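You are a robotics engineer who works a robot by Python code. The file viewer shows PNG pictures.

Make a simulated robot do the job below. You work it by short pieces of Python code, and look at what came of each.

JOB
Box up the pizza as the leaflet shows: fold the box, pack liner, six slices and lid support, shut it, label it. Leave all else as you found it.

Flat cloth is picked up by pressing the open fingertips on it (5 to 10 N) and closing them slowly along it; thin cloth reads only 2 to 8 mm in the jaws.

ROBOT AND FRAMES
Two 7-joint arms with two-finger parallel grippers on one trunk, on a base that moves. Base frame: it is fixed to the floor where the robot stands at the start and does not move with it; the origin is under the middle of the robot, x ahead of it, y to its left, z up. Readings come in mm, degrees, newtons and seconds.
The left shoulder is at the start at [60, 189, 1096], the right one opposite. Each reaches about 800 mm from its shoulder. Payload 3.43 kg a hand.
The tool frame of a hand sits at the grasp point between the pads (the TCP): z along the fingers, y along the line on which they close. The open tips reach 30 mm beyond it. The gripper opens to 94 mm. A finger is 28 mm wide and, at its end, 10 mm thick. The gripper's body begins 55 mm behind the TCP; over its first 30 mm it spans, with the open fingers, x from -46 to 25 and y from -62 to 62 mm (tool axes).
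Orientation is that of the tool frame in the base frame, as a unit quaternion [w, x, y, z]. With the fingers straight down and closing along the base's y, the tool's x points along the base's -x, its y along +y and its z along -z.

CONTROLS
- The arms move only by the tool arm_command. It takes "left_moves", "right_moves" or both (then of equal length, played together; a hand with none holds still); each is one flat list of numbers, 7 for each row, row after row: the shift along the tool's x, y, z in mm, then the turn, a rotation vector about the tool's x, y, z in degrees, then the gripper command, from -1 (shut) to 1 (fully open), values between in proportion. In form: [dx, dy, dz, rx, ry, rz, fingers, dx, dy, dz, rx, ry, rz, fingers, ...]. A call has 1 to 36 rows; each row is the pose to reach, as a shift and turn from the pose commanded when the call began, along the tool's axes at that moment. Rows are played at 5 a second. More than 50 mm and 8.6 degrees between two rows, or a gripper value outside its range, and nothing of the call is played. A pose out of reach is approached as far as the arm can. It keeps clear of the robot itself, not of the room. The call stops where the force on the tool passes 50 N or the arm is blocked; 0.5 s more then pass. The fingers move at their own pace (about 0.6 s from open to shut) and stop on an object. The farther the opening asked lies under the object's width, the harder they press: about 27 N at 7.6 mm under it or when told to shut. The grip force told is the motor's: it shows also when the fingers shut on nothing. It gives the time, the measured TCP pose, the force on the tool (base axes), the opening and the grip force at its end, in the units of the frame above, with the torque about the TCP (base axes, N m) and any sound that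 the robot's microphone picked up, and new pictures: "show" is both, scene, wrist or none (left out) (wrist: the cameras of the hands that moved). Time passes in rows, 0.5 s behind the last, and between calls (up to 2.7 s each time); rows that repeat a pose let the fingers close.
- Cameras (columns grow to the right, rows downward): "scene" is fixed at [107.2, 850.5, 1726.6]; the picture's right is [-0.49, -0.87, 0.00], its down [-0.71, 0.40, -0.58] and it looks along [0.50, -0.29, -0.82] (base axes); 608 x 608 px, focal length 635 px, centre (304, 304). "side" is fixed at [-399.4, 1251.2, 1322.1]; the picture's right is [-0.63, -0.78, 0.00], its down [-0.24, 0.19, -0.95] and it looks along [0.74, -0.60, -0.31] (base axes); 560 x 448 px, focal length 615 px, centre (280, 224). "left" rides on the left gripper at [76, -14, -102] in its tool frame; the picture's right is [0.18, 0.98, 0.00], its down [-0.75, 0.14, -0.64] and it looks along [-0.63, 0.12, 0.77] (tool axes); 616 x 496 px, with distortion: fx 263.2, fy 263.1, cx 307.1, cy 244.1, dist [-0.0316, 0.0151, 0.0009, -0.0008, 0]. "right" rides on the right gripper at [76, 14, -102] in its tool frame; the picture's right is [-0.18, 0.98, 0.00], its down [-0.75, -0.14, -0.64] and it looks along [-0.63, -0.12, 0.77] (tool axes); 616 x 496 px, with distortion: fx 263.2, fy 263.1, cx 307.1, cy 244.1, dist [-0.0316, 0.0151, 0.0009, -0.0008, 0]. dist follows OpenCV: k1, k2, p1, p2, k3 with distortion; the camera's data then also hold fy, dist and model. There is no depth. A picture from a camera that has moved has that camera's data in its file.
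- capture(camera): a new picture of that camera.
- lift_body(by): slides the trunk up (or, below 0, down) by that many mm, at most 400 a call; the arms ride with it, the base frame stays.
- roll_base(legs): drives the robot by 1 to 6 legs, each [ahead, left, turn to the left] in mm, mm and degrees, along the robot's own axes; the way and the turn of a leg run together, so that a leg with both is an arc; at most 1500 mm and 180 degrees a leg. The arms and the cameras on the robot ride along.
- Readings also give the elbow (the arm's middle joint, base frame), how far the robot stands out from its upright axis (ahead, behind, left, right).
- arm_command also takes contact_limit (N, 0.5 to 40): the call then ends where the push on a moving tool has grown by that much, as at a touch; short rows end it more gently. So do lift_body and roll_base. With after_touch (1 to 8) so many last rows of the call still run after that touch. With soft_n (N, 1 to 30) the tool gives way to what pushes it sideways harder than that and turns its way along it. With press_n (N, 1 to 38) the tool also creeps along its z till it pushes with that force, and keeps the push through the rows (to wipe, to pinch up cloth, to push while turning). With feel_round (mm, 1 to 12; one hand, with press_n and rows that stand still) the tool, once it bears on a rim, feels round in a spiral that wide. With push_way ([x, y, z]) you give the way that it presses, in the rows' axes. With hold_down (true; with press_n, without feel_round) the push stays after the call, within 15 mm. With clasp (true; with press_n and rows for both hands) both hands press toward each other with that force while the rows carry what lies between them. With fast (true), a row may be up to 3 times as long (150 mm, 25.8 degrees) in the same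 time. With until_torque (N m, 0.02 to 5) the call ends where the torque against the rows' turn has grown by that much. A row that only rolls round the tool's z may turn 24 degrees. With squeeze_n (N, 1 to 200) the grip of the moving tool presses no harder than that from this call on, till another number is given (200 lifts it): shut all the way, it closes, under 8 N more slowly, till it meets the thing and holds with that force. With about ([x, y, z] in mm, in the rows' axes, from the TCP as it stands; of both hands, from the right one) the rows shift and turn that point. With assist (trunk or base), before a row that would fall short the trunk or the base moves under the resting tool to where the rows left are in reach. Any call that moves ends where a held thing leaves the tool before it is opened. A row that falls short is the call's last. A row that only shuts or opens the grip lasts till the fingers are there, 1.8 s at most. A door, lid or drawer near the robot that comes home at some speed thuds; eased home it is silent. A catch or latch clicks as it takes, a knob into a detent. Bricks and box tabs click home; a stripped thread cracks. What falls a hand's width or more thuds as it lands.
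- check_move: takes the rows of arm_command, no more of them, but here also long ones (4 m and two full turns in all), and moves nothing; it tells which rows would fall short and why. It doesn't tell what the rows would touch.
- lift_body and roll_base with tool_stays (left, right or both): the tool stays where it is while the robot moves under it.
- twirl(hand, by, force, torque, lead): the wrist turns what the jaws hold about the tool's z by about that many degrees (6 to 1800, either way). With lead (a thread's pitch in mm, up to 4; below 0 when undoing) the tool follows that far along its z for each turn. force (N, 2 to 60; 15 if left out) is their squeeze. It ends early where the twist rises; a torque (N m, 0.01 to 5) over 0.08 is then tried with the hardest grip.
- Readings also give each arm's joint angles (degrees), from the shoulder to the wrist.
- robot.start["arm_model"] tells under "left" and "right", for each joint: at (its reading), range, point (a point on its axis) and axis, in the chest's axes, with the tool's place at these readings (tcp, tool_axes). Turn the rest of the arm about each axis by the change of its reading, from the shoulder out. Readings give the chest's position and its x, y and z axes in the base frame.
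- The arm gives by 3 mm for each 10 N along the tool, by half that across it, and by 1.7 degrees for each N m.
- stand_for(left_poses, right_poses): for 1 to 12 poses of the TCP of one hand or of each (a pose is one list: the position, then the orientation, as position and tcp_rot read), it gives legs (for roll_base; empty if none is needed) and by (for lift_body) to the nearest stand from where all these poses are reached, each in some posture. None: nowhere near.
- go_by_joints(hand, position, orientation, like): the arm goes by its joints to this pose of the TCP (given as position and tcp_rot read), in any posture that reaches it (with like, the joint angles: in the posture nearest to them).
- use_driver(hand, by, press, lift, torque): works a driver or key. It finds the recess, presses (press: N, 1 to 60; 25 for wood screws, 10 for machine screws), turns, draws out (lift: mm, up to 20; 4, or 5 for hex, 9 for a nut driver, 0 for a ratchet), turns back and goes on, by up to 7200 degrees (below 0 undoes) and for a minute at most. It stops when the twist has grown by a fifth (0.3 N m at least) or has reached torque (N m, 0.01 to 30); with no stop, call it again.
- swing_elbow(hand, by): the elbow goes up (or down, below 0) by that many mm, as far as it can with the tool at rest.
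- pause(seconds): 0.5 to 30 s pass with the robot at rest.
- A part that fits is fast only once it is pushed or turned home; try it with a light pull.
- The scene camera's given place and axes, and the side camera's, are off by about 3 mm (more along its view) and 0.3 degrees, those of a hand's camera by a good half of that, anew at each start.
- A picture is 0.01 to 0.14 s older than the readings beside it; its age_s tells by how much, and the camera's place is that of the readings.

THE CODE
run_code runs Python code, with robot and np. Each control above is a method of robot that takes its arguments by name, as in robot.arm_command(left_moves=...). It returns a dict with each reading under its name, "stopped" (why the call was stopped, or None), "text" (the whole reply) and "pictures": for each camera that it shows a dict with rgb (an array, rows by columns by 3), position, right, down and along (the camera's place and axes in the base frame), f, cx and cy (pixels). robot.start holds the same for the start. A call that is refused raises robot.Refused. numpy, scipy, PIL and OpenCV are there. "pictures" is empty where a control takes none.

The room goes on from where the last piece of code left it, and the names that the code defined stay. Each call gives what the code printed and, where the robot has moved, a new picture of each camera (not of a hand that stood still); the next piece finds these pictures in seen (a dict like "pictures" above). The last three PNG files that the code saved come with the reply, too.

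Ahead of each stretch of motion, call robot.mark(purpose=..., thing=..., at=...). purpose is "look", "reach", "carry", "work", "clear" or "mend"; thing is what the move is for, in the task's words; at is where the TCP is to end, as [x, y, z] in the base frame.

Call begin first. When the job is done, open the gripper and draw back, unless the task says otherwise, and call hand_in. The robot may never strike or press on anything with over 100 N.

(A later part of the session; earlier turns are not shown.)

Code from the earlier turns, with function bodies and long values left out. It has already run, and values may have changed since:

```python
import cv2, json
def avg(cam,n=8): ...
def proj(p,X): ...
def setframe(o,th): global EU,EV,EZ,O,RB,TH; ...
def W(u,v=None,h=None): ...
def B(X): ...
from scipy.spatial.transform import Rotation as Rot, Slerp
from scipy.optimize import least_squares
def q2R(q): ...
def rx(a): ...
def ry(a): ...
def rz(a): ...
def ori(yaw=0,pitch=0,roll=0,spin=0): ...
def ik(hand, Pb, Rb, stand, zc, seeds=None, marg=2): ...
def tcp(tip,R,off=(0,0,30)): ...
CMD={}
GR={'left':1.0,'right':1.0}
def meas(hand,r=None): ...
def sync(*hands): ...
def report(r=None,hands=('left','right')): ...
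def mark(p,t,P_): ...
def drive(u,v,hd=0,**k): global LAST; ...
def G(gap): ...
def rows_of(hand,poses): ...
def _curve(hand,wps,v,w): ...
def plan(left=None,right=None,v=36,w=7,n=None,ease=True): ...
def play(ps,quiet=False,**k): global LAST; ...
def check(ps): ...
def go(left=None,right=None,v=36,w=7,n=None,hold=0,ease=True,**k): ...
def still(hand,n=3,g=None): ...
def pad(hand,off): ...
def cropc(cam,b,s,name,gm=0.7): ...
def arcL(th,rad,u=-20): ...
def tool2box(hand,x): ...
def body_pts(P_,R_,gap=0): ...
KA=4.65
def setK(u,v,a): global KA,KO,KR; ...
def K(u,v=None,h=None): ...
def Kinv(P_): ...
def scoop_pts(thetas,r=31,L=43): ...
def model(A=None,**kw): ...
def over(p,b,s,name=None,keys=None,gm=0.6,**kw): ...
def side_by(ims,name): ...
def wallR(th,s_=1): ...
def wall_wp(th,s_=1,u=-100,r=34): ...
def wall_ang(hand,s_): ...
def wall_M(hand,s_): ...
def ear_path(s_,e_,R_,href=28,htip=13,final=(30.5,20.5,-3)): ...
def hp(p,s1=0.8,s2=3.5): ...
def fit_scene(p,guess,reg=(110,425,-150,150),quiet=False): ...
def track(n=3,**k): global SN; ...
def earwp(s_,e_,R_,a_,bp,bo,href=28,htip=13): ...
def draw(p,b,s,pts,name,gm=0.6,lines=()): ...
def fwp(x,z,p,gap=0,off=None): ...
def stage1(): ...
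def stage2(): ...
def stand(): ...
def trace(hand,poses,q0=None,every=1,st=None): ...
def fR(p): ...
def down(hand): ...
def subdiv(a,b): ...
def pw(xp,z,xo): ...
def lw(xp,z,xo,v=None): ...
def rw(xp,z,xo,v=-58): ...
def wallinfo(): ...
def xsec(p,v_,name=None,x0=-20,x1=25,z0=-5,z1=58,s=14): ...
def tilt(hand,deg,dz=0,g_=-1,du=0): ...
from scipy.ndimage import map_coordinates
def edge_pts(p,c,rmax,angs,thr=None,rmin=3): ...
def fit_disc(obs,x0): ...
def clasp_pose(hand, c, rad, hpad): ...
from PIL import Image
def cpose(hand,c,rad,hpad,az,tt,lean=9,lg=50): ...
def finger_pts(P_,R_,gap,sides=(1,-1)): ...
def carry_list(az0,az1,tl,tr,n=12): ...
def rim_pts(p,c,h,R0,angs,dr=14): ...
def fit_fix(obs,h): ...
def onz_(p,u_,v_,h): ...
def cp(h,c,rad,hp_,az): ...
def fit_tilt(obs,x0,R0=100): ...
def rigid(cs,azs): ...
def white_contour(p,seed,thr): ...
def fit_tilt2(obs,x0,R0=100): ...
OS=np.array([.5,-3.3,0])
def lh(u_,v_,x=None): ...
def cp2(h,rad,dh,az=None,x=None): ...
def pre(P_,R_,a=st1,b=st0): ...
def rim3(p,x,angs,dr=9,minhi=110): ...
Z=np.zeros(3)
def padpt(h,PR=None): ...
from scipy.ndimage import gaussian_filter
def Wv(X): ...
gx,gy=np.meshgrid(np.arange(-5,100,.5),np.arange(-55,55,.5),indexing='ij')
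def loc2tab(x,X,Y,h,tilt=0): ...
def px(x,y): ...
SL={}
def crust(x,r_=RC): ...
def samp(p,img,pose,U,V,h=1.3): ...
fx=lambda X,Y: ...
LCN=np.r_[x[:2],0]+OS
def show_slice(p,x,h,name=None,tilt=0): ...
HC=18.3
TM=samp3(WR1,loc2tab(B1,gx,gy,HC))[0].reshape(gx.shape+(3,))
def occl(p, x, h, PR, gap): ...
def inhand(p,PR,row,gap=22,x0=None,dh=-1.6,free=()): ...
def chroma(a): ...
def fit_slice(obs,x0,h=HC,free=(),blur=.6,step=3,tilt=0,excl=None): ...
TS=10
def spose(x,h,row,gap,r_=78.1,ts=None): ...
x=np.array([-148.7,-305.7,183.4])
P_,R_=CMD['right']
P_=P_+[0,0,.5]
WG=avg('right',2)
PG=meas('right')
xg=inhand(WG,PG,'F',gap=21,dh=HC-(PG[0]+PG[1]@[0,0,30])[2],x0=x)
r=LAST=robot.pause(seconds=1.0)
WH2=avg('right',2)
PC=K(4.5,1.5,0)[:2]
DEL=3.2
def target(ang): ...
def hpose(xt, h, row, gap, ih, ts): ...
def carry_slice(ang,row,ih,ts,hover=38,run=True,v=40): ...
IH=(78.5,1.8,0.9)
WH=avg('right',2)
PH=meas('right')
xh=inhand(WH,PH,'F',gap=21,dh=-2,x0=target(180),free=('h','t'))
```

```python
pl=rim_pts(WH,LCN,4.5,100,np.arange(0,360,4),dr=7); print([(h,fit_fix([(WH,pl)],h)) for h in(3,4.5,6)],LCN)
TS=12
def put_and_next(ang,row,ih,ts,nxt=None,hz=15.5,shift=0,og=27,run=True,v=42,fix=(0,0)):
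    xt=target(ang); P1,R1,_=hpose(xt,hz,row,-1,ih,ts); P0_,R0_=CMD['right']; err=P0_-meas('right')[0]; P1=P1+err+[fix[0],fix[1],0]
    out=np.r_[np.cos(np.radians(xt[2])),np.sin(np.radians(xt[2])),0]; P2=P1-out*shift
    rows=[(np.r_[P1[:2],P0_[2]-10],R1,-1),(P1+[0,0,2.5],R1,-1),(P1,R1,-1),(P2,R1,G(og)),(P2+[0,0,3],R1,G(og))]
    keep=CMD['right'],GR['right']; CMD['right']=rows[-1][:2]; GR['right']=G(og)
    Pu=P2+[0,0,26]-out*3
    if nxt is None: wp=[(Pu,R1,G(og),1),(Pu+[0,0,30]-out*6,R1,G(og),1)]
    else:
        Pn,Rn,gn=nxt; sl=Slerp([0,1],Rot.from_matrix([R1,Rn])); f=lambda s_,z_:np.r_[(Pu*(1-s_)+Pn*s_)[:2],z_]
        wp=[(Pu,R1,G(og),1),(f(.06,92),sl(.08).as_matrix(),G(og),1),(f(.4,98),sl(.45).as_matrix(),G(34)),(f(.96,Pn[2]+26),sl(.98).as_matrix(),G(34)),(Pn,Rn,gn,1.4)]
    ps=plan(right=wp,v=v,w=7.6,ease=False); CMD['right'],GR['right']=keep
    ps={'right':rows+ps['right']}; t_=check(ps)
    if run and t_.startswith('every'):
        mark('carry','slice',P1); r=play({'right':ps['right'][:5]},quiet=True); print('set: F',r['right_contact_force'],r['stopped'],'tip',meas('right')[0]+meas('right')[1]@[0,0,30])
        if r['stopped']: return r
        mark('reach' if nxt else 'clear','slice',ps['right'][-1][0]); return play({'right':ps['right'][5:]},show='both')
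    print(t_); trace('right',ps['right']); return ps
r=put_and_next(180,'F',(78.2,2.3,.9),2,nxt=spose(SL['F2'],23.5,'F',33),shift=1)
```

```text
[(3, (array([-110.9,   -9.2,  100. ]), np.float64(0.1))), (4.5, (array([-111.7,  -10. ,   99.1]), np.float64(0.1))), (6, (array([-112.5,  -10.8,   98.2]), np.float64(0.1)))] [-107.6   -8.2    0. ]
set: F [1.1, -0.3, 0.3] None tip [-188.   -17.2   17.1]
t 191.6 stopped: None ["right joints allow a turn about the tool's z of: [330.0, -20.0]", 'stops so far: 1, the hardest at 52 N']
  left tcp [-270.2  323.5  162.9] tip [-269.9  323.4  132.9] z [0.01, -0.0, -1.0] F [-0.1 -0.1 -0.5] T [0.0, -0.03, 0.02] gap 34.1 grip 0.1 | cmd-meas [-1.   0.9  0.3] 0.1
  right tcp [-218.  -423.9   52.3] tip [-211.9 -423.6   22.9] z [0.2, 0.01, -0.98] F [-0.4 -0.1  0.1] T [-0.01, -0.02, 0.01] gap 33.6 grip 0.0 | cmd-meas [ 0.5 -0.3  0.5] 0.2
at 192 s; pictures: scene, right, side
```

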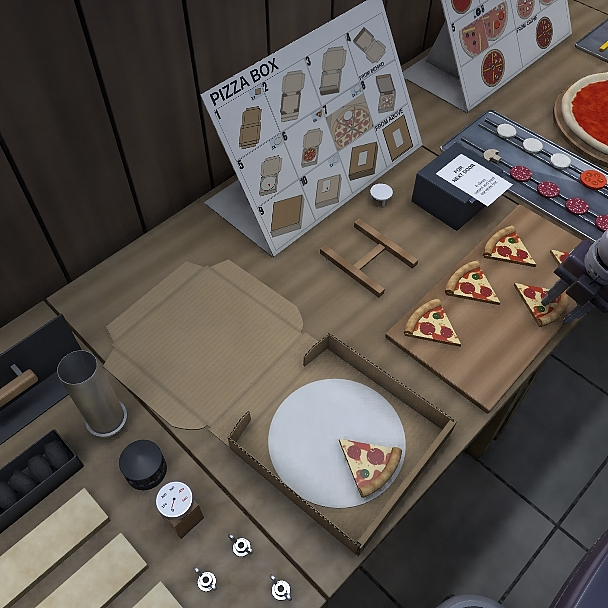

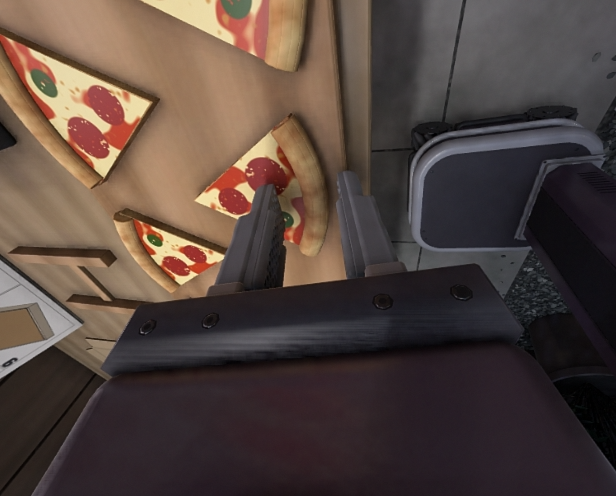

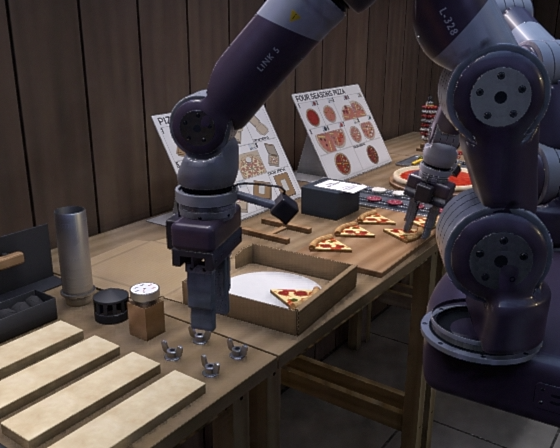

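```python
HT=10.8
def placed(angs,n=4):
    global SC7
    SC7=avg('scene',n); pl=rim_pts(SC7,LCN-OS,3.5,100,np.arange(0,360,4),dr=5); c,e=fit_fix([(SC7,pl)],3.5); print('liner (scene+off)',c[:2]+OS[:2],len(pl),'PC',PC); out={}
    for a in angs:
        x,e=fit_slice([(SC7,OS)],target(a),h=HT+.5,blur=1.2); out[a]=x; d_=rz(-target(a)[2])[:2,:2]@(x[:2]-target(a)[:2]); print(' ',a,x.round(1),e,'radial,tangential,turn off',d_.round(1),round(x[2]-target(a)[2],1))
    return out
placed([180])
def grip_slice(key,row):
    PH=meas('right'); WH=avg('right',2); x=inhand(WH,PH,row,gap=33,dh=HC-(PH[0]+PH[1]@[0,0,30])[2],x0=SL[key]); print('  was',SL[key])
    P1,R1,_=spose(x,18.3,row,28,r_=78.3); P1=P1+CMD['right'][0]-PH[0]; R1=R1@PH[1].T@CMD['right'][1]; mark('reach','slice',P1)
    r=play({'right':[(P1,R1,G(29)),(P1,R1,-1)]},squeeze_n=20,quiet=True); PG=meas('right'); WG=avg('right',2); tp=PG[0]+PG[1]@[0,0,30]
    print('grip: tip',tp,'gap',r['right_finger_gap'],r['right_grasp_force'],'F',r['right_contact_force'],r['stopped'])
    xg=inhand(WG,PG,row,gap=21,dh=HC-tp[2],x0=x); yv=PG[1][:,1]*(1 if row=='F' else -1)
    ih=np.r_[rz(-xg[2])[:2,:2]@(tp[:2]-xg[:2]),(xg[2]-np.degrees(np.arctan2(yv[1],yv[0]))+180)%360-180]
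    return ih,20<r['right_finger_gap']<24 and not r['stopped']
IH,ok=grip_slice('F2','F'); print(IH,ok)
```

```text
liner (scene+off) [-107.5   -8.2] 79 PC [-107.9   -8.9]
  180 [-111.6   -8.   184.7] 0.19 radial,tangential,turn off [ 0.4 -1.2] -0.3
  slice [-132.5 -422.5  181.7] 0.23 tcp in slice [79.4 -1.3] da -0.7
  was [-133.3 -420.6  182.4]
grip: tip [-210.5 -423.    18.6] gap 20.8 14.9 F [0.4, 0.2, 0.5] None
  slice [-133.5 -420.5  183.2] 0.22 tcp in slice [77.  -1.8] da 1.2
[77.  -1.8  1.2] True
at 193 s; pictures: scene, right, side
```

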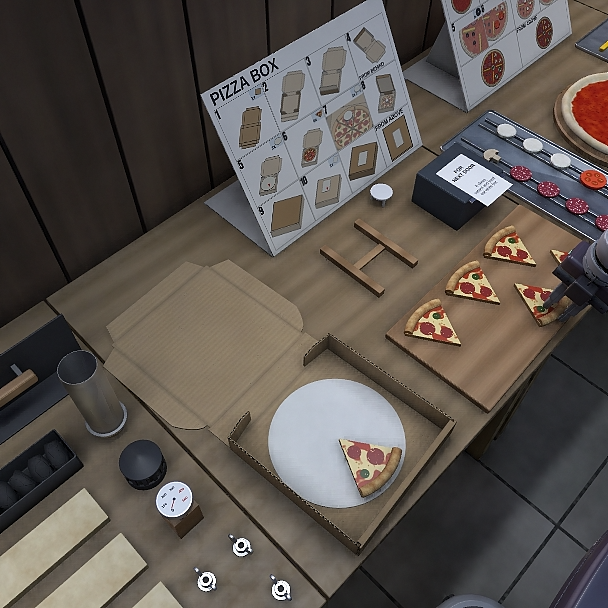

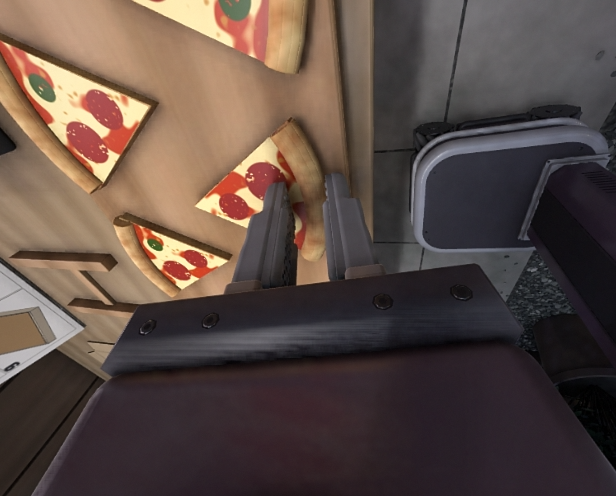

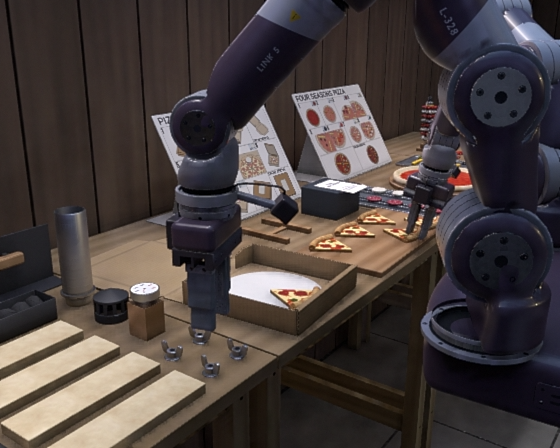

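```python
IH=(77.8,-1.8,0.5)
r=carry_slice(120,'F',IH,5)
WH=avg('right',2); PH=meas('right'); print('want',target(120)); xh=inhand(WH,PH,'F',gap=21,dh=-2,x0=target(120),free=('h','t'))
print('neighbour',fit_slice([(WH,Z)],target(180),h=HT,excl=occl(WH,target(180),HT,PH,21)))
```

```text
t 196.8 stopped: None ["right joints allow a turn about the tool's z of: [160.0, -180.0]", 'stops so far: 1, the hardest at 52 N']
  left tcp [-272.1  324.9  162.6] tip [-271.8  324.7  132.6] z [0.01, -0.01, -1.0] F [-0.4  0.9  0.5] T [-0.03, 0.02, -0.02] gap 34.1 grip 0.1 | cmd-meas [ 0.9 -0.5  0.6] 0.0
  right tcp [-155.2   62.3   67.6] tip [-153.9   60.1   37.7] z [0.04, -0.08, -1.0] F [-0.8 -0.2 -0.4] T [0.01, -0.0, 0.04] gap 19.7 grip 15.9 | cmd-meas [ 0.8 -1.7  0.3] 0.4
want [-109.8   -6.3  125. ]
  slice [-106.7   -4.1  127.4   38.9   14. ] 0.21 tcp in slice [79.7 -1.5] da 2.9
neighbour (array([-112.1,   -8.6,  185.2]), 0.24)
at 197 s; pictures: scene, right, side
```

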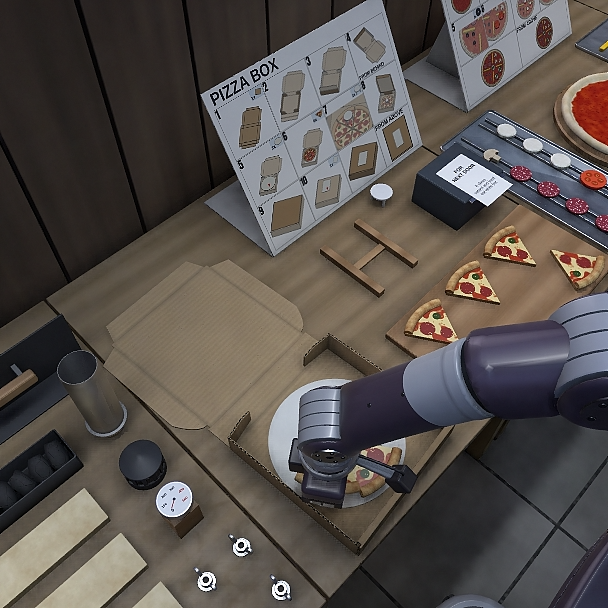

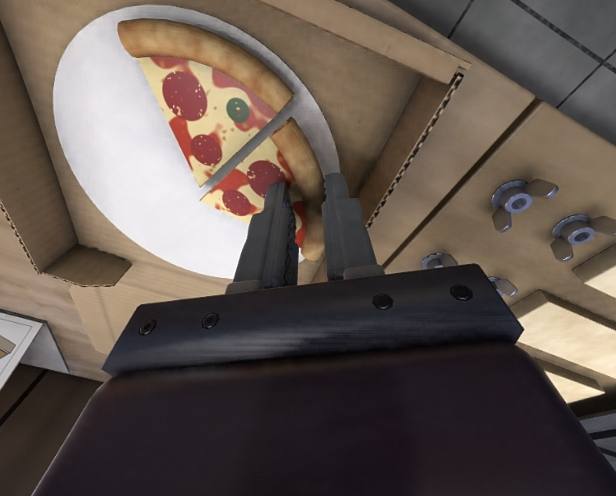

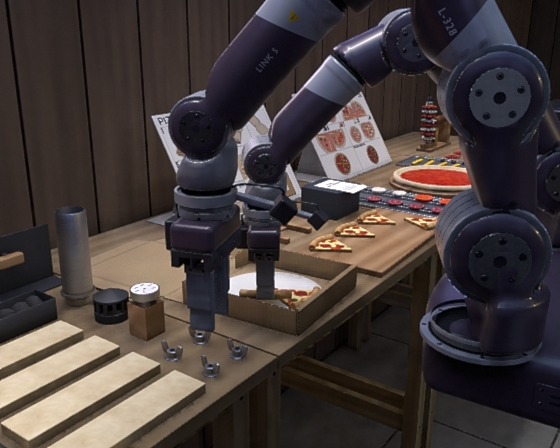

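```python
def fit6(p,PR,row,gap=21):
    tp=PR[0]+PR[1]@[0,0,30]; yv=PR[1][:,1]*(1 if row=='F' else -1); a=np.degrees(np.arctan2(yv[1],yv[0])); ht=np.degrees(np.arcsin(-yv[2]))
    def pts(x,X,Y): return (np.stack([X-78,Y,0*X],-1)@(rz(x[2])@ry(-x[4])@rx(x[5])).T)+[x[0],x[1],x[3]]
    x=np.array([tp[0],tp[1],a+1,tp[2]-1,18-ht,0.])
    mk=np.zeros(p['rgb'].shape[:2],np.uint8)
    for s_ in(1,-1): cv2.fillConvexPoly(mk,cv2.convexHull(proj(p,Wv(finger_pts(PR[0],PR[1],gap,(s_,)))).astype(np.int32)),1)
    mk=cv2.dilate(mk,np.ones((7,7),np.uint8))
    m=(np.hypot(gx,gy)<73)&(gx*.5-np.abs(gy)*.866>0.8)&(gy<30)&(np.arange(gx.shape[0])[:,None]%2==0)&(np.arange(gx.shape[1])[None]%2==0); X,Y=gx[m],gy[m]
    uv=proj(p,Wv(pts(x,X,Y))).astype(int); k_=mk[uv[:,1],uv[:,0]]==0; X,Y=X[k_],Y[k_]; c=chroma(p['rgb'])
    for bl in(1.6,.5):
        T=gaussian_filter(chroma(TM),bl*2)[m][k_]; img=gaussian_filter(c,(bl-.4)*1.7)
        def res(x):
            uv=proj(p,Wv(pts(x,X,Y)))-.5; s1=map_coordinates(img,[uv[:,1],uv[:,0]],order=1); return np.r_[(s1-s1.mean())/s1.std()-(T-T.mean())/T.std()]
        r_=least_squares(lambda d_:res(x+d_-100),np.full(6,100.),diff_step=2e-3,loss='soft_l1',f_scale=.3,max_nfev=40); x=x+r_.x-100
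    d_=rz(-x[2])[:2,:2]@(tp[:2]-x[:2]); ih=np.r_[78+d_[0],d_[1],(x[2]-a+180)%360-180]
    print('  fit6 ih',ih.round(1),'dh',round(x[3]-tp[2],1),'tilt',round(x[4],1),'roll',round(x[5],1),'res',round(float(np.sqrt(np.mean(r_.fun**2))),2)); return ih
fit6(WH,PH,'F'); fit6(WH2,(np.array([-233.5,-311.1,65.1]),ori(yaw=3.4,pitch=9.5,spin=90)),'F')
Image.fromarray(np.hstack([WH2['rgb'][100:280,170:380],WH['rgb'][100:280,170:380]])).resize((1680,720),Image.LANCZOS).save('a.png')
```

```text
fit6 ih [81.7  1.1  0.4] dh -2.9 tilt 12.1 roll -1.5 res 0.22
  fit6 ih [79.9  1.5  0.5] dh -2.7 tilt 5.7 roll -1.1 res 0.18
at 197 s; pictures: a.png
```

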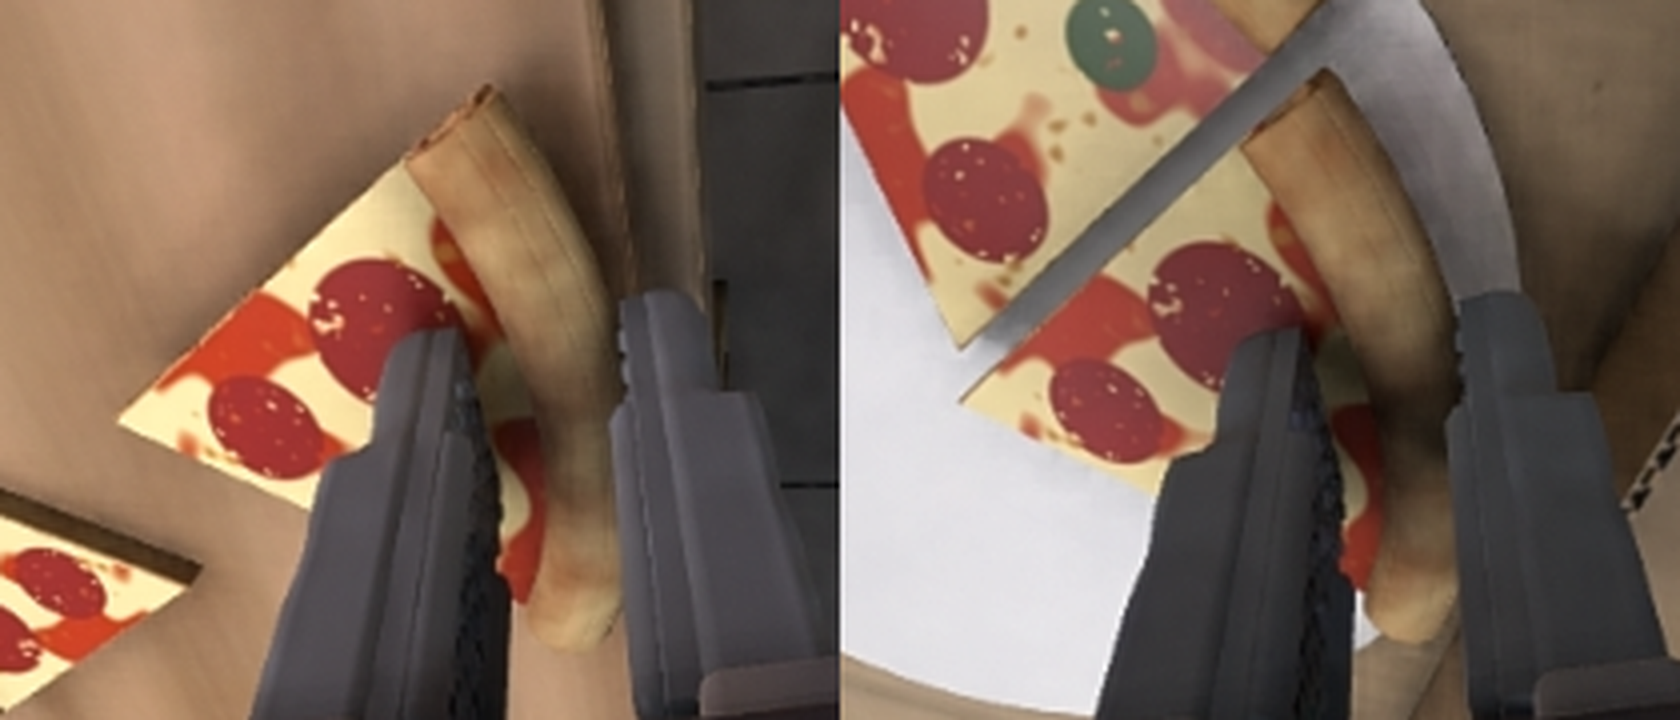

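```python
r=put_and_next(120,'F',(78.5,-1.3,.5),5,nxt=spose(SL['F3'],23.5,'F',33),hz=15)
placed([180,120])
IH,ok=grip_slice('F3','F'); print(IH,ok)
```

```text
set: F [0.6, -0.4, -1.0] None tip [-154.2   57.1   18. ]
t 202.9 stopped: None ["right joints allow a turn about the tool's z of: [330.0, -10.0]", 'stops so far: 1, the hardest at 52 N']
  left tcp [-271.   322.6  162.8] tip [-270.7  322.5  132.8] z [0.01, -0.0, -1.0] F [-0.1  0.1  0. ] T [0.03, -0.01, -0.03] gap 34.1 grip 0.1 | cmd-meas [-0.2  1.8  0.4] 0.1
  right tcp [-219.5 -534.5   50.4] tip [-213.4 -534.2   21. ] z [0.21, 0.01, -0.98] F [-0.6  0.1  0.1] T [0.05, -0.0, 0.0] gap 33.6 grip 0.0 | cmd-meas [-1.   3.6  2.4] 0.2
liner (scene+off) [-107.5   -8.1] 68 PC [-107.9   -8.9]
  180 [-111.6   -8.5  184.3] 0.23 radial,tangential,turn off [ 0.5 -0.7] -0.7
  120 [-106.4   -6.9  125.2] 0.27 radial,tangential,turn off [-2.4 -2.4] 0.2
  slice [-136.3 -529.4  182. ] 0.25 tcp in slice [77.2  2.2] da -0.2
  was [-136.3 -527.6  182.3]
grip: tip [-214.9 -530.7   18.8] gap 20.6 17.7 F [0.5, -0.8, 2.3] None
  slice [-136.1 -526.8  183.2] 0.19 tcp in slice [78.8 -0.5] da 0.9
[78.8 -0.5  0.9] True
at 204 s; pictures: scene, right, side
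```

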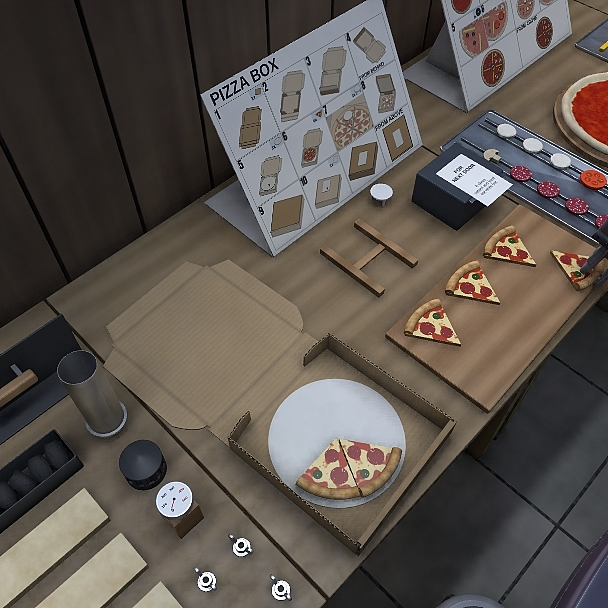

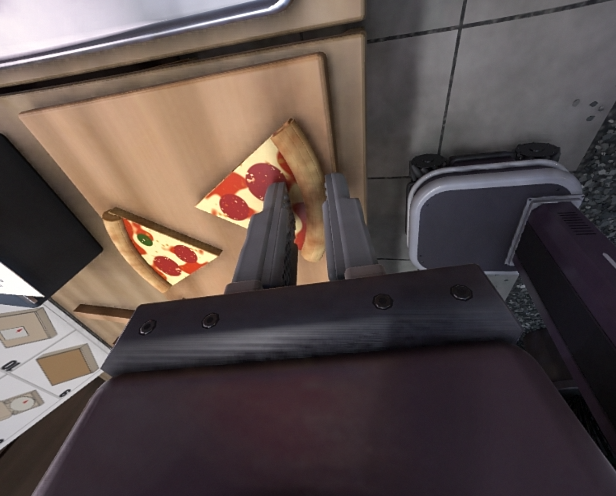

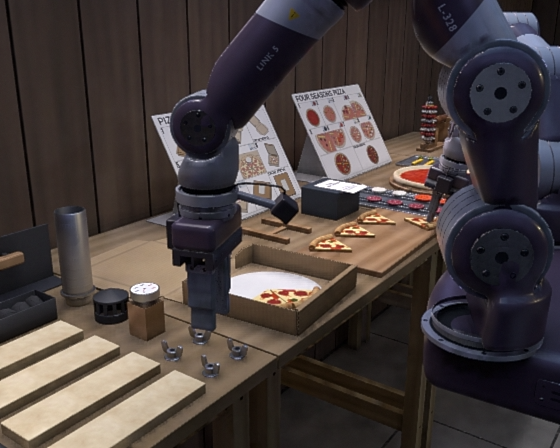

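```python
ANGS=[0,60,120,180,240,300]; TG={a:target(a) for a in ANGS}; NOM={a:TG[a].copy() for a in ANGS}
def target(ang): return TG[ang%360]
def respace(done,gap=3.2):
    for a,x in done.items(): TG[a%360]=np.array(x[:3])
    rest=[a for a in ANGS if a not in [d%360 for d in done]]
    def gaps(T):
        out=[]
        for a in ANGS:
            b=(a+60)%360; n=np.array([np.cos(np.radians(KA+a+120)),np.sin(np.radians(KA+a+120))]); da=((T[b][2]-T[a][2]-60+180)%360-180)
            g0=(T[b][:2]-T[a][:2])@n; out.append(min(g0,g0+90*np.radians(da)))
        return np.array(out)
    def mk(z):
        T=dict(TG)
        for i,a in enumerate(rest): T[a]=np.r_[NOM[a][:2]+z[2*i:2*i+2],NOM[a][2]]
        return T
    if rest:
        z=least_squares(lambda z:np.r_[gaps(mk(z))-gap,.15*z],np.zeros(2*len(rest))).x; TG.update(mk(z))
    print('gaps',gaps(TG).round(1),{a:(TG[a][:2]-PC).round(1).tolist() for a in ANGS})
DONE=placed([180,120]); respace(DONE)
r=carry_slice(240,'F',(80,0.5,.5),5)
WH=avg('right',2); PH=meas('right'); IH=fit6(WH,PH,'F')
```

```text
liner (scene+off) [-107.5   -8.1] 68 PC [-107.9   -8.9]
  180 [-111.6   -8.5  184.4] 0.23 radial,tangential,turn off [ 0.5 -0.7] -0.7
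  120 [-106.6   -7.   125. ] 0.26 radial,tangential,turn off [-2.4 -2.2] -0.1
gaps [3.2 3.1 2.5 3.2 3.2 3.2] {0: [3.8, -0.3], 60: [4.3, 4.0], 120: [1.3, 1.9], 180: [-3.7, 0.4], 240: [-1.7, -2.1], 300: [1.6, -2.8]}
t 207.7 stopped: None ["right joints allow a turn about the tool's z of: [320.0, -20.0]", 'stops so far: 1, the hardest at 52 N']
  left tcp [-270.4  324.2  163.5] tip [-270.1  324.   133.5] z [0.01, -0.01, -1.0] F [0.5 0.6 0. ] T [0.0, 0.0, 0.01] gap 34.1 grip 0.0 | cmd-meas [-0.8  0.2 -0.3] 0.0
  right tcp [-142.7  -89.3   66.9] tip [-141.5  -87.    37. ] z [0.04, 0.08, -1.0] F [-0.2 -0.  -0.3] T [0.01, -0.0, -0.01] gap 20.3 grip 16.7 | cmd-meas [-1.4  3.3  1. ] 0.2
  fit6 ih [77.9  1.8  0.6] dh -3.4 tilt 11.3 roll -0.7 res 0.16
at 208 s; pictures: scene, right, side
```

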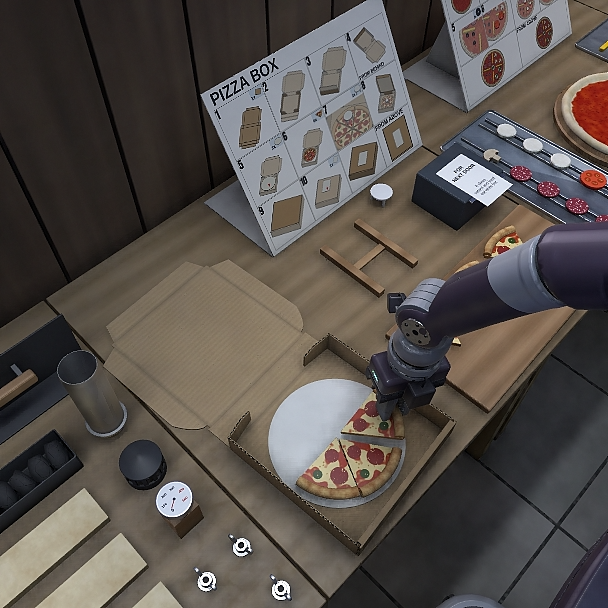

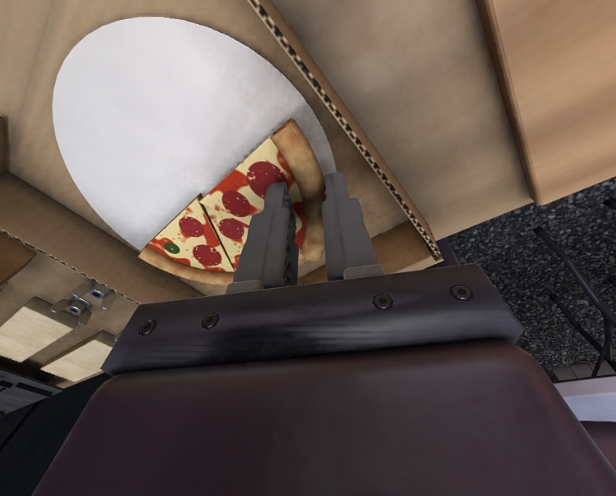

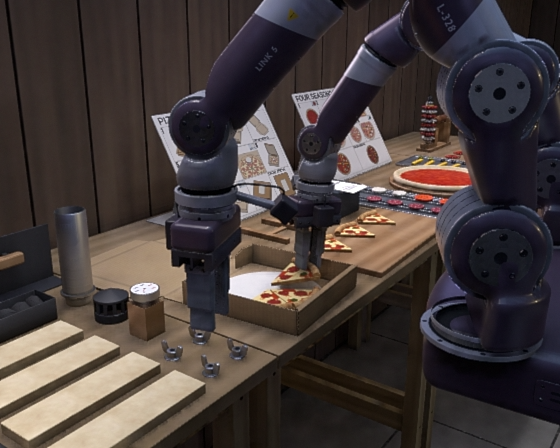

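```python
def look(hand='right',n=2):
    global LAST
    r_=robot.capture(camera=hand); old=meas(hand)[0]
    if hand+'_position' in r_: LAST={**LAST,**{k:v for k,v in r_.items() if k not in('pictures','stopped','text')}}
    p=avg(hand,n); 
    print('settled by',(meas(hand)[0]-old).round(1),'cam in tool',(meas(hand)[1].T@(B(p['position'])-meas(hand)[0])).round(1)); return p,meas(hand)
WH,PH=look(); IH=fit6(WH,PH,'F'); print(PH[0]+PH[1]@[0,0,30],CMD['right'][0]-PH[0])
```

```text
settled by [0. 0. 0.] cam in tool [  75.8   15.6 -101.4]
  fit6 ih [77.9  1.8  0.6] dh -3.5 tilt 11.2 roll -0.7 res 0.16
[-141.5  -87.    37. ] [-1.4  3.3  1. ]
at 208 s; pictures: none, as the robot has not moved
```

```python
CT={}
for h in('left','right'):
    p=robot.start['pictures'].get(h) if 'pictures' in robot.start else None
    if p is not None:
        Rt=q2R(robot.start[h+'_tcp_rot']); Rc=np.c_[p['right'],p['down'],p['along']]; CT[h]=(Rt.T@(np.array(p['position'])-robot.start[h+'_position']),Rt.T@Rc); print(h,CT[h][0].round(2))
def pose_of(p,h='right'):
    Rc=np.c_[p['right'],p['down'],p['along']]; Rt=Rc@CT[h][1].T; U_,_,V_=np.linalg.svd(Rt); Rt=U_@V_
    return B(np.array(p['position'])-Rt@CT[h][0]),RB.T@Rt
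def look(hand='right',n=2):
    global LAST
    p=avg(hand,n); PR=pose_of(p,hand); old=meas(hand)
    print(' settled by',(PR[0]-old[0]).round(1),round(np.degrees(Rot.from_matrix(PR[1]@old[1].T).magnitude()),1))
    q_=Rot.from_matrix(RB@PR[1]).as_quat(); LAST=dict(LAST); LAST[hand+'_position']=list(W(PR[0])); LAST[hand+'_tcp_rot']=[q_[3],q_[0],q_[1],q_[2]]
    return p,PR
WH,PH=look(); IH=fit6(WH,PH,'F'); print(PH[0]+PH[1]@[0,0,30],CMD['right'][0]-PH[0])
```

```text
left [  76.2  -14.4 -103.4]
right [  76.2   13.2 -102.8]
 settled by [-1.1 -1.8 -1.7] 0.2
  fit6 ih [80.   1.5  0.8] dh -1.7 tilt 11.3 roll -0.8 res 0.15
[-142.7  -88.8   35.3] [-0.3  5.   2.7]
at 208 s; pictures: none, as the robot has not moved
```

```python
p=r['pictures']['right']; Rt=q2R(r['right_tcp_rot']); Rc=np.c_[p['right'],p['down'],p['along']]
print(Rt.T@(np.array(p['position'])-r['right_position']), p.get('age_s'))
print(np.array(p['position'])-np.array(WH['position']), np.array(seen['right']['position'])-np.array(WH['position']))
r_=robot.capture(camera='right'); print([k for k in r_]); print(r_.get('right_position'),r['right_position'])
```

```text
[  75.8   15.6 -101.4] 0.021
[0. 0. 0.] [0. 0. 0.]
['stopped', 'text', 'taken', 'pictures']
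None [399.3, 532.3, 918.9]
at 208 s; pictures: none, as the robot has not moved
```

```python
CT={'right':(np.array([76,14,-102.]),CT['right'][1]),'left':(np.array([76,-14,-102.]),CT['left'][1])}
LAST=r
def look(hand='right',n=2):
    global LAST
    p=avg(hand,n); PR=pose_of(p,hand); old=meas(hand); print(' camera-reading',(PR[0]-old[0]).round(1))
    LAST=dict(LAST); LAST[hand+'_position']=list(W((PR[0]+old[0])/2)); return p,PR
WH,PH=look(); IH=fit6(WH,PH,'F')
for st2 in[((-492,-45,5),1098),((-492,-70,8),1098),((-492,-45,5),1160)]:
    print(st2); sd=[[0,40,15,80,10,35,-90]]
    for k in('B1','B2','B3'):
        for hh in(18,60): e,q1=ik('right',*spose(SL[k],hh,'B',30)[:2],*st2,seeds=sd); print(' ',k,hh,e,q1.round(0))
    for a in(0,60,300):
        for hh in(15,72): e,q1=ik('right',*hpose(target(a),hh,'B',-1,IH,5)[:2],*st2,seeds=sd); print(' ',a,hh,e,q1.round(0))
r=put_and_next(240,'F',(79.3,1.6,.7),5,hz=14.5)
```

```text
camera-reading [-0.6 -1.2 -0.8]
  fit6 ih [79.2  1.8  0.8] dh -2.7 tilt 11.3 roll -0.7 res 0.16
((-492, -45, 5), 1098)
  B1 18 0.0 [  9.  33.  15. 100.  -2.  44. -94.]
  B1 60 0.0 [  9.  28.  15.  99.  -2.  50. -94.]
  B2 18 0.0 [  24.   36.   15.   93.   -6.   47. -106.]
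  B2 60 0.0 [  24.   32.   12.   94.   -5.   53. -107.]
  B3 18 0.2 [  37.   57.  -12.   93.   -8.   53. -118.]
  B3 60 11.2 [  37.   50.  -12.   97.   -8.   53. -118.]
  0 15 0.0 [-24.  42.  15.  80.   3.  48. -67.]
  0 72 1.3 [-24.  49. -12.  95.   3.  53. -67.]
  60 15 0.0 [ -37.   42.   15.   79.   -3.   48. -111.]
  60 72 2.1 [ -37.   49.  -12.   94.   -2.   53. -111.]
  300 15 0.0 [-15.  32.  16. 102.   9.  32. -22.]
  300 72 0.0 [-15.  24.  15. 101.   7.  41. -20.]
((-492, -70, 8), 1098)
  B1 18 0.0 [  9.  32.  15. 103.  -1.  42. -92.]
  B1 60 0.0 [  9.  26.  15. 102.  -1.  49. -92.]
  B2 18 0.0 [  25.   34.   15.   97.   -5.   45. -104.]
  B2 60 0.0 [  25.   29.   15.   96.   -5.   51. -105.]
  B3 18 0.0 [  38.   41.   15.   83.   -8.   52. -116.]
  B3 60 5.2 [  38.   48.  -12.  100.   -8.   53. -116.]
  0 15 0.0 [-24.  42.  15.  79.   3.  48. -64.]
  0 72 1.9 [-24.  49. -12.  94.   3.  53. -64.]
  60 15 0.0 [ -36.   43.   15.   76.   -2.   50. -108.]
  60 72 4.7 [ -36.   50.  -12.   93.   -2.   53. -109.]
  300 15 0.0 [-15.  31.  16. 102.   9.  32. -19.]
  300 72 0.0 [-15.  24.  15. 102.   8.  41. -16.]
((-492, -45, 5), 1160)
  B1 18 0.0 [  9.  43.  15.  98.  -2.  36. -94.]
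  B1 60 0.0 [  9.  36.  15. 100.  -2.  41. -94.]
  B2 18 0.0 [  24.   45.   15.   91.   -7.   40. -105.]
  B2 60 0.0 [  24.   39.   15.   93.   -6.   45. -106.]
  B3 18 0.0 [  37.   51.   15.   76.   -9.   48. -117.]
  B3 60 0.0 [  37.   46.   15.   77.   -8.   53. -118.]
  0 15 0.0 [-24.  50.  15.  78.   3.  41. -68.]
  0 72 0.0 [-24.  43.  15.  80.   3.  47. -67.]
  60 15 0.0 [ -37.   50.   15.   78.   -3.   42. -110.]
  60 72 0.0 [ -37.   43.   15.   79.   -3.   48. -111.]
  300 15 0.0 [-15.  41.  15. 101.  12.  24. -25.]
  300 72 0.0 [-15.  33.  15. 102.   9.  31. -22.]
set: F [0.2, -0.3, -0.4] None tip [-142.3  -80.7   16.8]
t 209.9 stopped: None ["right joints allow a turn about the tool's z of: [310.0, -20.0]", 'stops so far: 1, the hardest at 52 N']
  left tcp [-270.4  324.4  163.3] tip [-270.   324.2  133.3] z [0.01, -0.01, -1.0] F [ 1.1 -0.  -0.1] T [-0.03, -0.03, -0.01] gap 34.1 grip 0.0 | cmd-meas [-0.8  0.  -0.1] 0.0
  right tcp [-139.5  -73.3  100.1] tip [-138.4  -71.    70.2] z [0.03, 0.08, -1.0] F [-0.3  0.5  1.3] T [0.02, 0.0, -0.02] gap 26.5 grip 0.2 | cmd-meas [-0.6 -0.6  1.7] 0.3
at 210 s; pictures: scene, right, side
```

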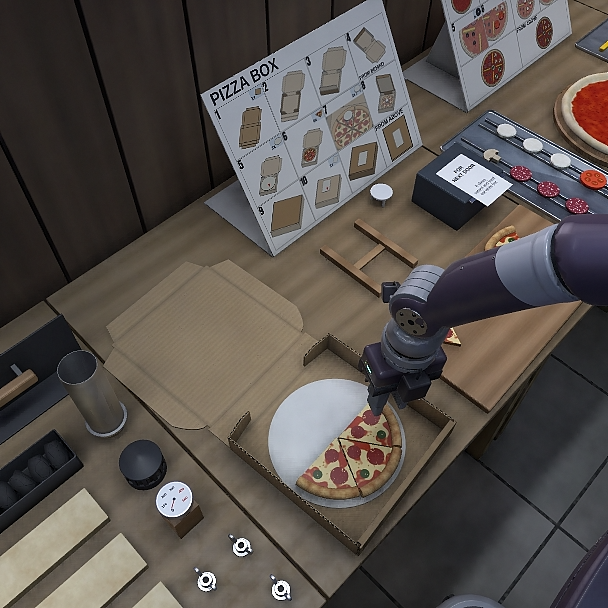

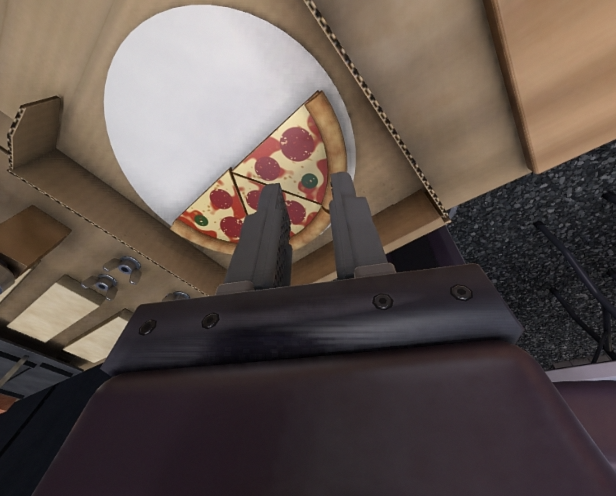

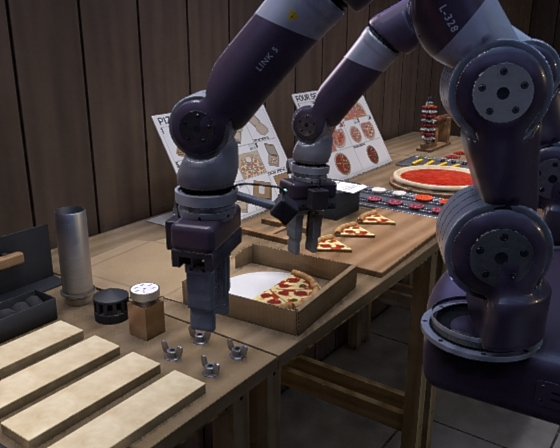

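```python
mark('reach','slice',meas('right')[0]+[103,-25,85])
LAST=robot.lift_body(by=85); sync()
r=drive(-493,-44,5); report(); print(stand()); print(track())
DONE=placed([180,120,240]); respace(DONE)
```

```text
t 213.2 stopped: None ['stops so far: 1, the hardest at 52 N']
  left tcp [-178.8  299.1  247.5] tip [-178.4  298.9  217.5] z [0.01, -0.01, -1.0] F [-0.6  0.6  0.3] T [0.02, -0.04, -0.01] gap 34.1 grip 0.2 | cmd-meas [0. 0. 0.] 0.0
  right tcp [-38.7 -96.4 184.5] tip [-37.7 -94.1 154.6] z [0.03, 0.08, -1.0] F [0.2 0.8 0. ] T [-0.02, -0.01, 0.01] gap 26.5 grip 0.0 | cmd-meas [0. 0. 0.] 0.0
((np.float64(-493.8680172594443), np.float64(-43.872569717085), np.float64(5.18)), 1185.7)
scene fit [-113.05, -7.18, 4.89] 0.61
[-112.5  -10.5    5. ]
liner (scene+off) [-104.7   -8.1] 46 PC [-107.9   -8.9]
  180 [-111.4   -7.8  186.7] 0.85 radial,tangential,turn off [-0.3 -0.7] 2.4
  120 [-102.4  -10.1  131.5] 1.19 radial,tangential,turn off [-5.  -1.7] 6.6
  240 [-109.1  -10.1  244.4] 0.27 radial,tangential,turn off [-1.1  0. ] -0.6
gaps [ 3.2  3.  -5.8 -0.4  3.2  3.2] {0: [4.7, -0.9], 60: [8.0, 5.3], 120: [5.6, -1.2], 180: [-3.5, 1.1], 240: [-1.2, -1.2], 300: [2.2, -3.2]}
at 213 s; pictures: scene, right, left, side
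```

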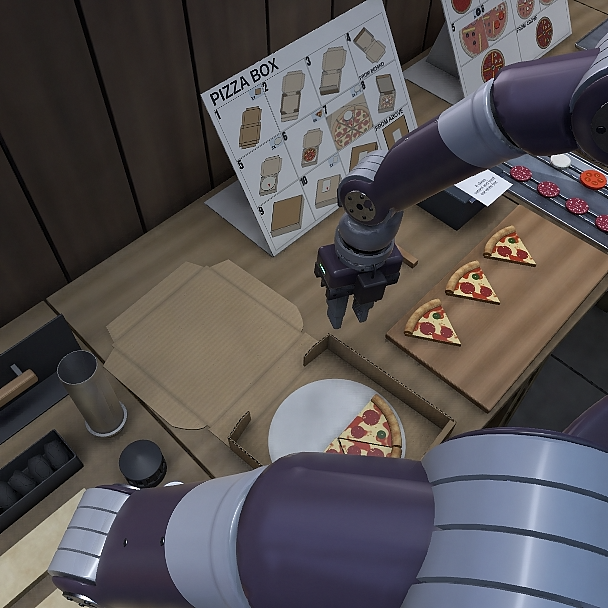

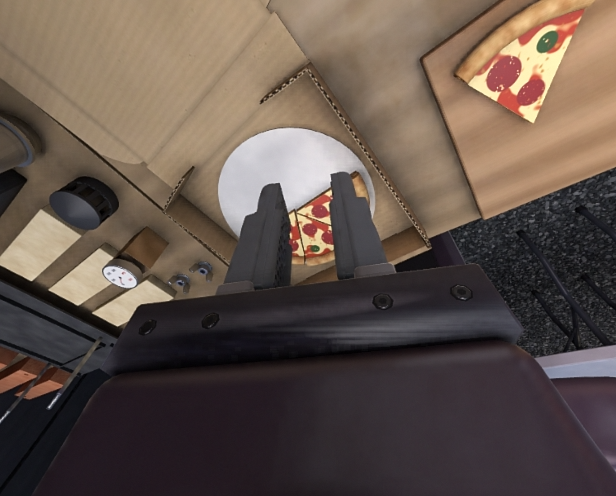

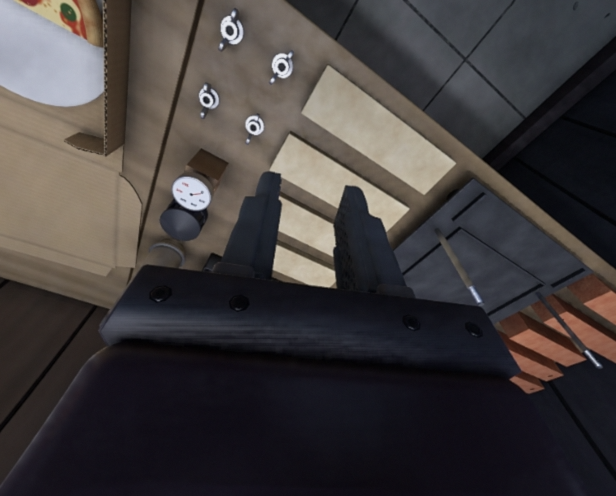

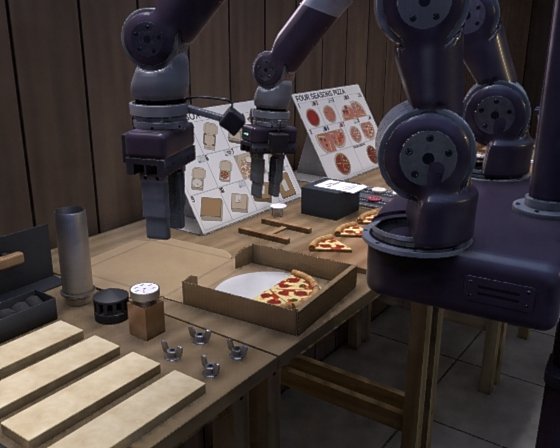

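```python
DONE={180:np.array([-111.6,-8.5,184.4]),120:np.array([-106.6,-7.0,125.0]),240:DONE[240]}; respace(DONE)
def grip_slice(key,row):
    WH,PC_=look(); PH=meas('right'); x=inhand(WH,PC_,row,gap=33,dh=HC-(PC_[0]+PC_[1]@[0,0,30])[2],x0=SL[key]); print('  was',SL[key])
    x[:2]=(x[:2]+PH[0][:2]-PC_[0][:2])*.6+SL[key][:2]*.4; x[2]=(x[2]+SL[key][2])/2
    P1,R1,_=spose(x,18.3,row,28,r_=78.3); P1=P1+CMD['right'][0]-PH[0]; R1=R1@PH[1].T@CMD['right'][1]; mark('reach','slice',P1)
    r=play({'right':[(P1,R1,G(29)),(P1,R1,-1)]},squeeze_n=20,quiet=True); PG=meas('right'); tp=PG[0]+PG[1]@[0,0,30]
    print('grip: tip',tp,'gap',r['right_finger_gap'],r['right_grasp_force'],'F',r['right_contact_force'],r['stopped'])
    return 20<r['right_finger_gap']<24 and not r['stopped']
Pn,Rn,gn=spose(SL['B1'],23.5,'B',33); P0_,R0_=CMD['right']; sl=Slerp([0,1],Rot.from_matrix([R0_,Rn]))
ps=plan(right=[(P0_*.45+Pn*.55+[0,0,5],sl(.6).as_matrix(),gn),(Pn+[0,4,26],sl(.97).as_matrix(),gn),(Pn,Rn,gn,1.4)],v=40,w=7.6); t_=check(ps); print(len(ps['right']),t_)
if t_.startswith('every'):
    mark('reach','slice',Pn); r=play(ps); ok=grip_slice('B1','B'); print(ok)
```

```text
gaps [3.2 3.1 2.5 2.7 3.2 3.2] {0: [3.9, -0.2], 60: [4.3, 4.0], 120: [1.3, 1.9], 180: [-3.7, 0.4], 240: [-1.2, -1.2], 300: [2.1, -2.9]}
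10 every row is in reach
t 216.2 stopped: None ["right joints allow a turn about the tool's z of: [260.0, -70.0]", 'stops so far: 1, the hardest at 52 N']
  left tcp [-178.6  298.8  247.5] tip [-178.2  298.6  217.5] z [0.01, -0.01, -1.0] F [-0.1 -0.2 -0.8] T [-0.04, -0.02, 0.02] gap 34.1 grip 0.1 | cmd-meas [-0.2  0.4  0. ] 0.1
  right tcp [ -58.1 -254.9   54.9] tip [ -64.4 -254.9   25.6] z [-0.21, -0.0, -0.98] F [-0.4 -0.2  0.2] T [-0.02, 0.01, -0.01] gap 32.5 grip 0.0 | cmd-meas [ 0.8 -0.7 -2.1] 0.2
 camera-reading [-0.3 -1.9 -0.8]
  slice [-143.7 -258.5    2. ] 0.24 tcp in slice [78.9 -1. ] da 0.6
  was [-141.6 -257.9    1.6]
grip: tip [ -63.7 -253.    17.2] gap 22.2 16.1 F [-0.2, 1.0, 3.0] None
True
at 217 s; pictures: scene, right, side
```

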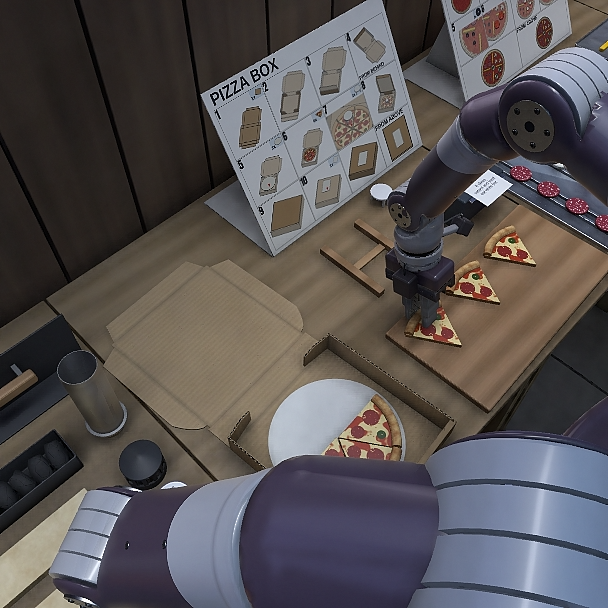

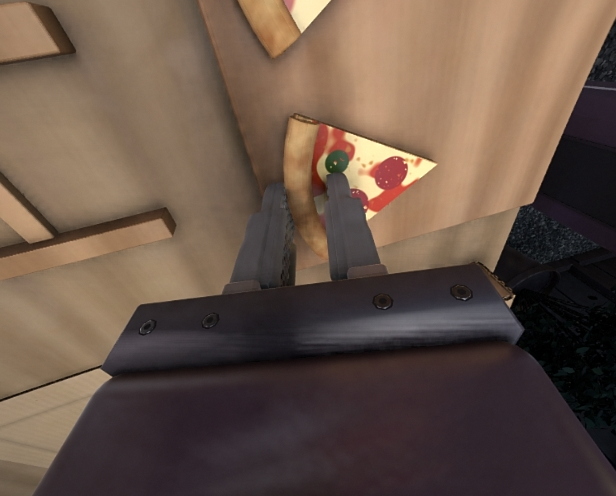

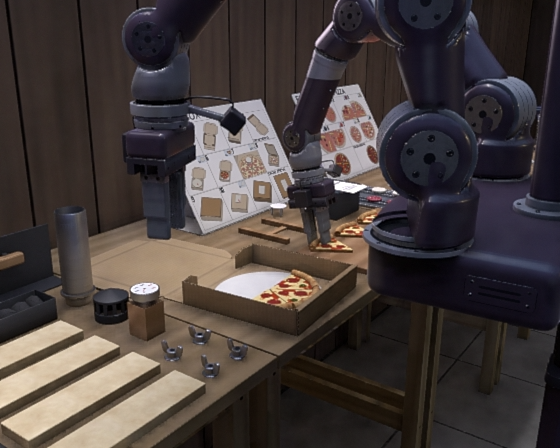

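```python
r=carry_slice(60,'B',(79,2.5,0),5)
WH,PC_=look(); IH=fit6(WH,PC_,'B')
for a in(120,180,240): print(a,fit_slice([(WH,Z)],target(a),h=HT,excl=occl(WH,target(a),HT,PC_,21)),target(a))
```

```text
t 220.8 stopped: None ["right joints allow a turn about the tool's z of: [280.0, -60.0]", 'stops so far: 1, the hardest at 52 N']
  left tcp [-180.1  301.6  248.1] tip [-179.7  301.4  218.1] z [0.01, -0.01, -1.0] F [ 0.2  0.3 -0.9] T [0.01, -0.0, -0.04] gap 34.1 grip 0.1 | cmd-meas [ 1.3 -2.4 -0.6] 0.0
  right tcp [-70.3  70.5  69.1] tip [-71.5  68.   39.2] z [-0.04, -0.08, -1.0] F [ 0.1 -0.1 -0.5] T [-0.0, -0.05, 0.03] gap 21.4 grip 14.3 | cmd-meas [-1.1 -0.3 -1.2] 0.2
 camera-reading [ 0.3  0.1 -0.4]
  fit6 ih [80.3  0.1  0.2] dh 0.7 tilt 10.9 roll -0.2 res 0.14
120 (array([-108.4,   -8. ,  126.2]), 0.73) [-106.6   -7.   125. ]
180 (array([-113.8,  -10.1,  184.4]), 0.18) [-111.6   -8.5  184.4]
240 (array([-111.8,  -11.4,  244.7]), 0.2) [-109.1  -10.1  244.4]
at 221 s; pictures: scene, right, side
```

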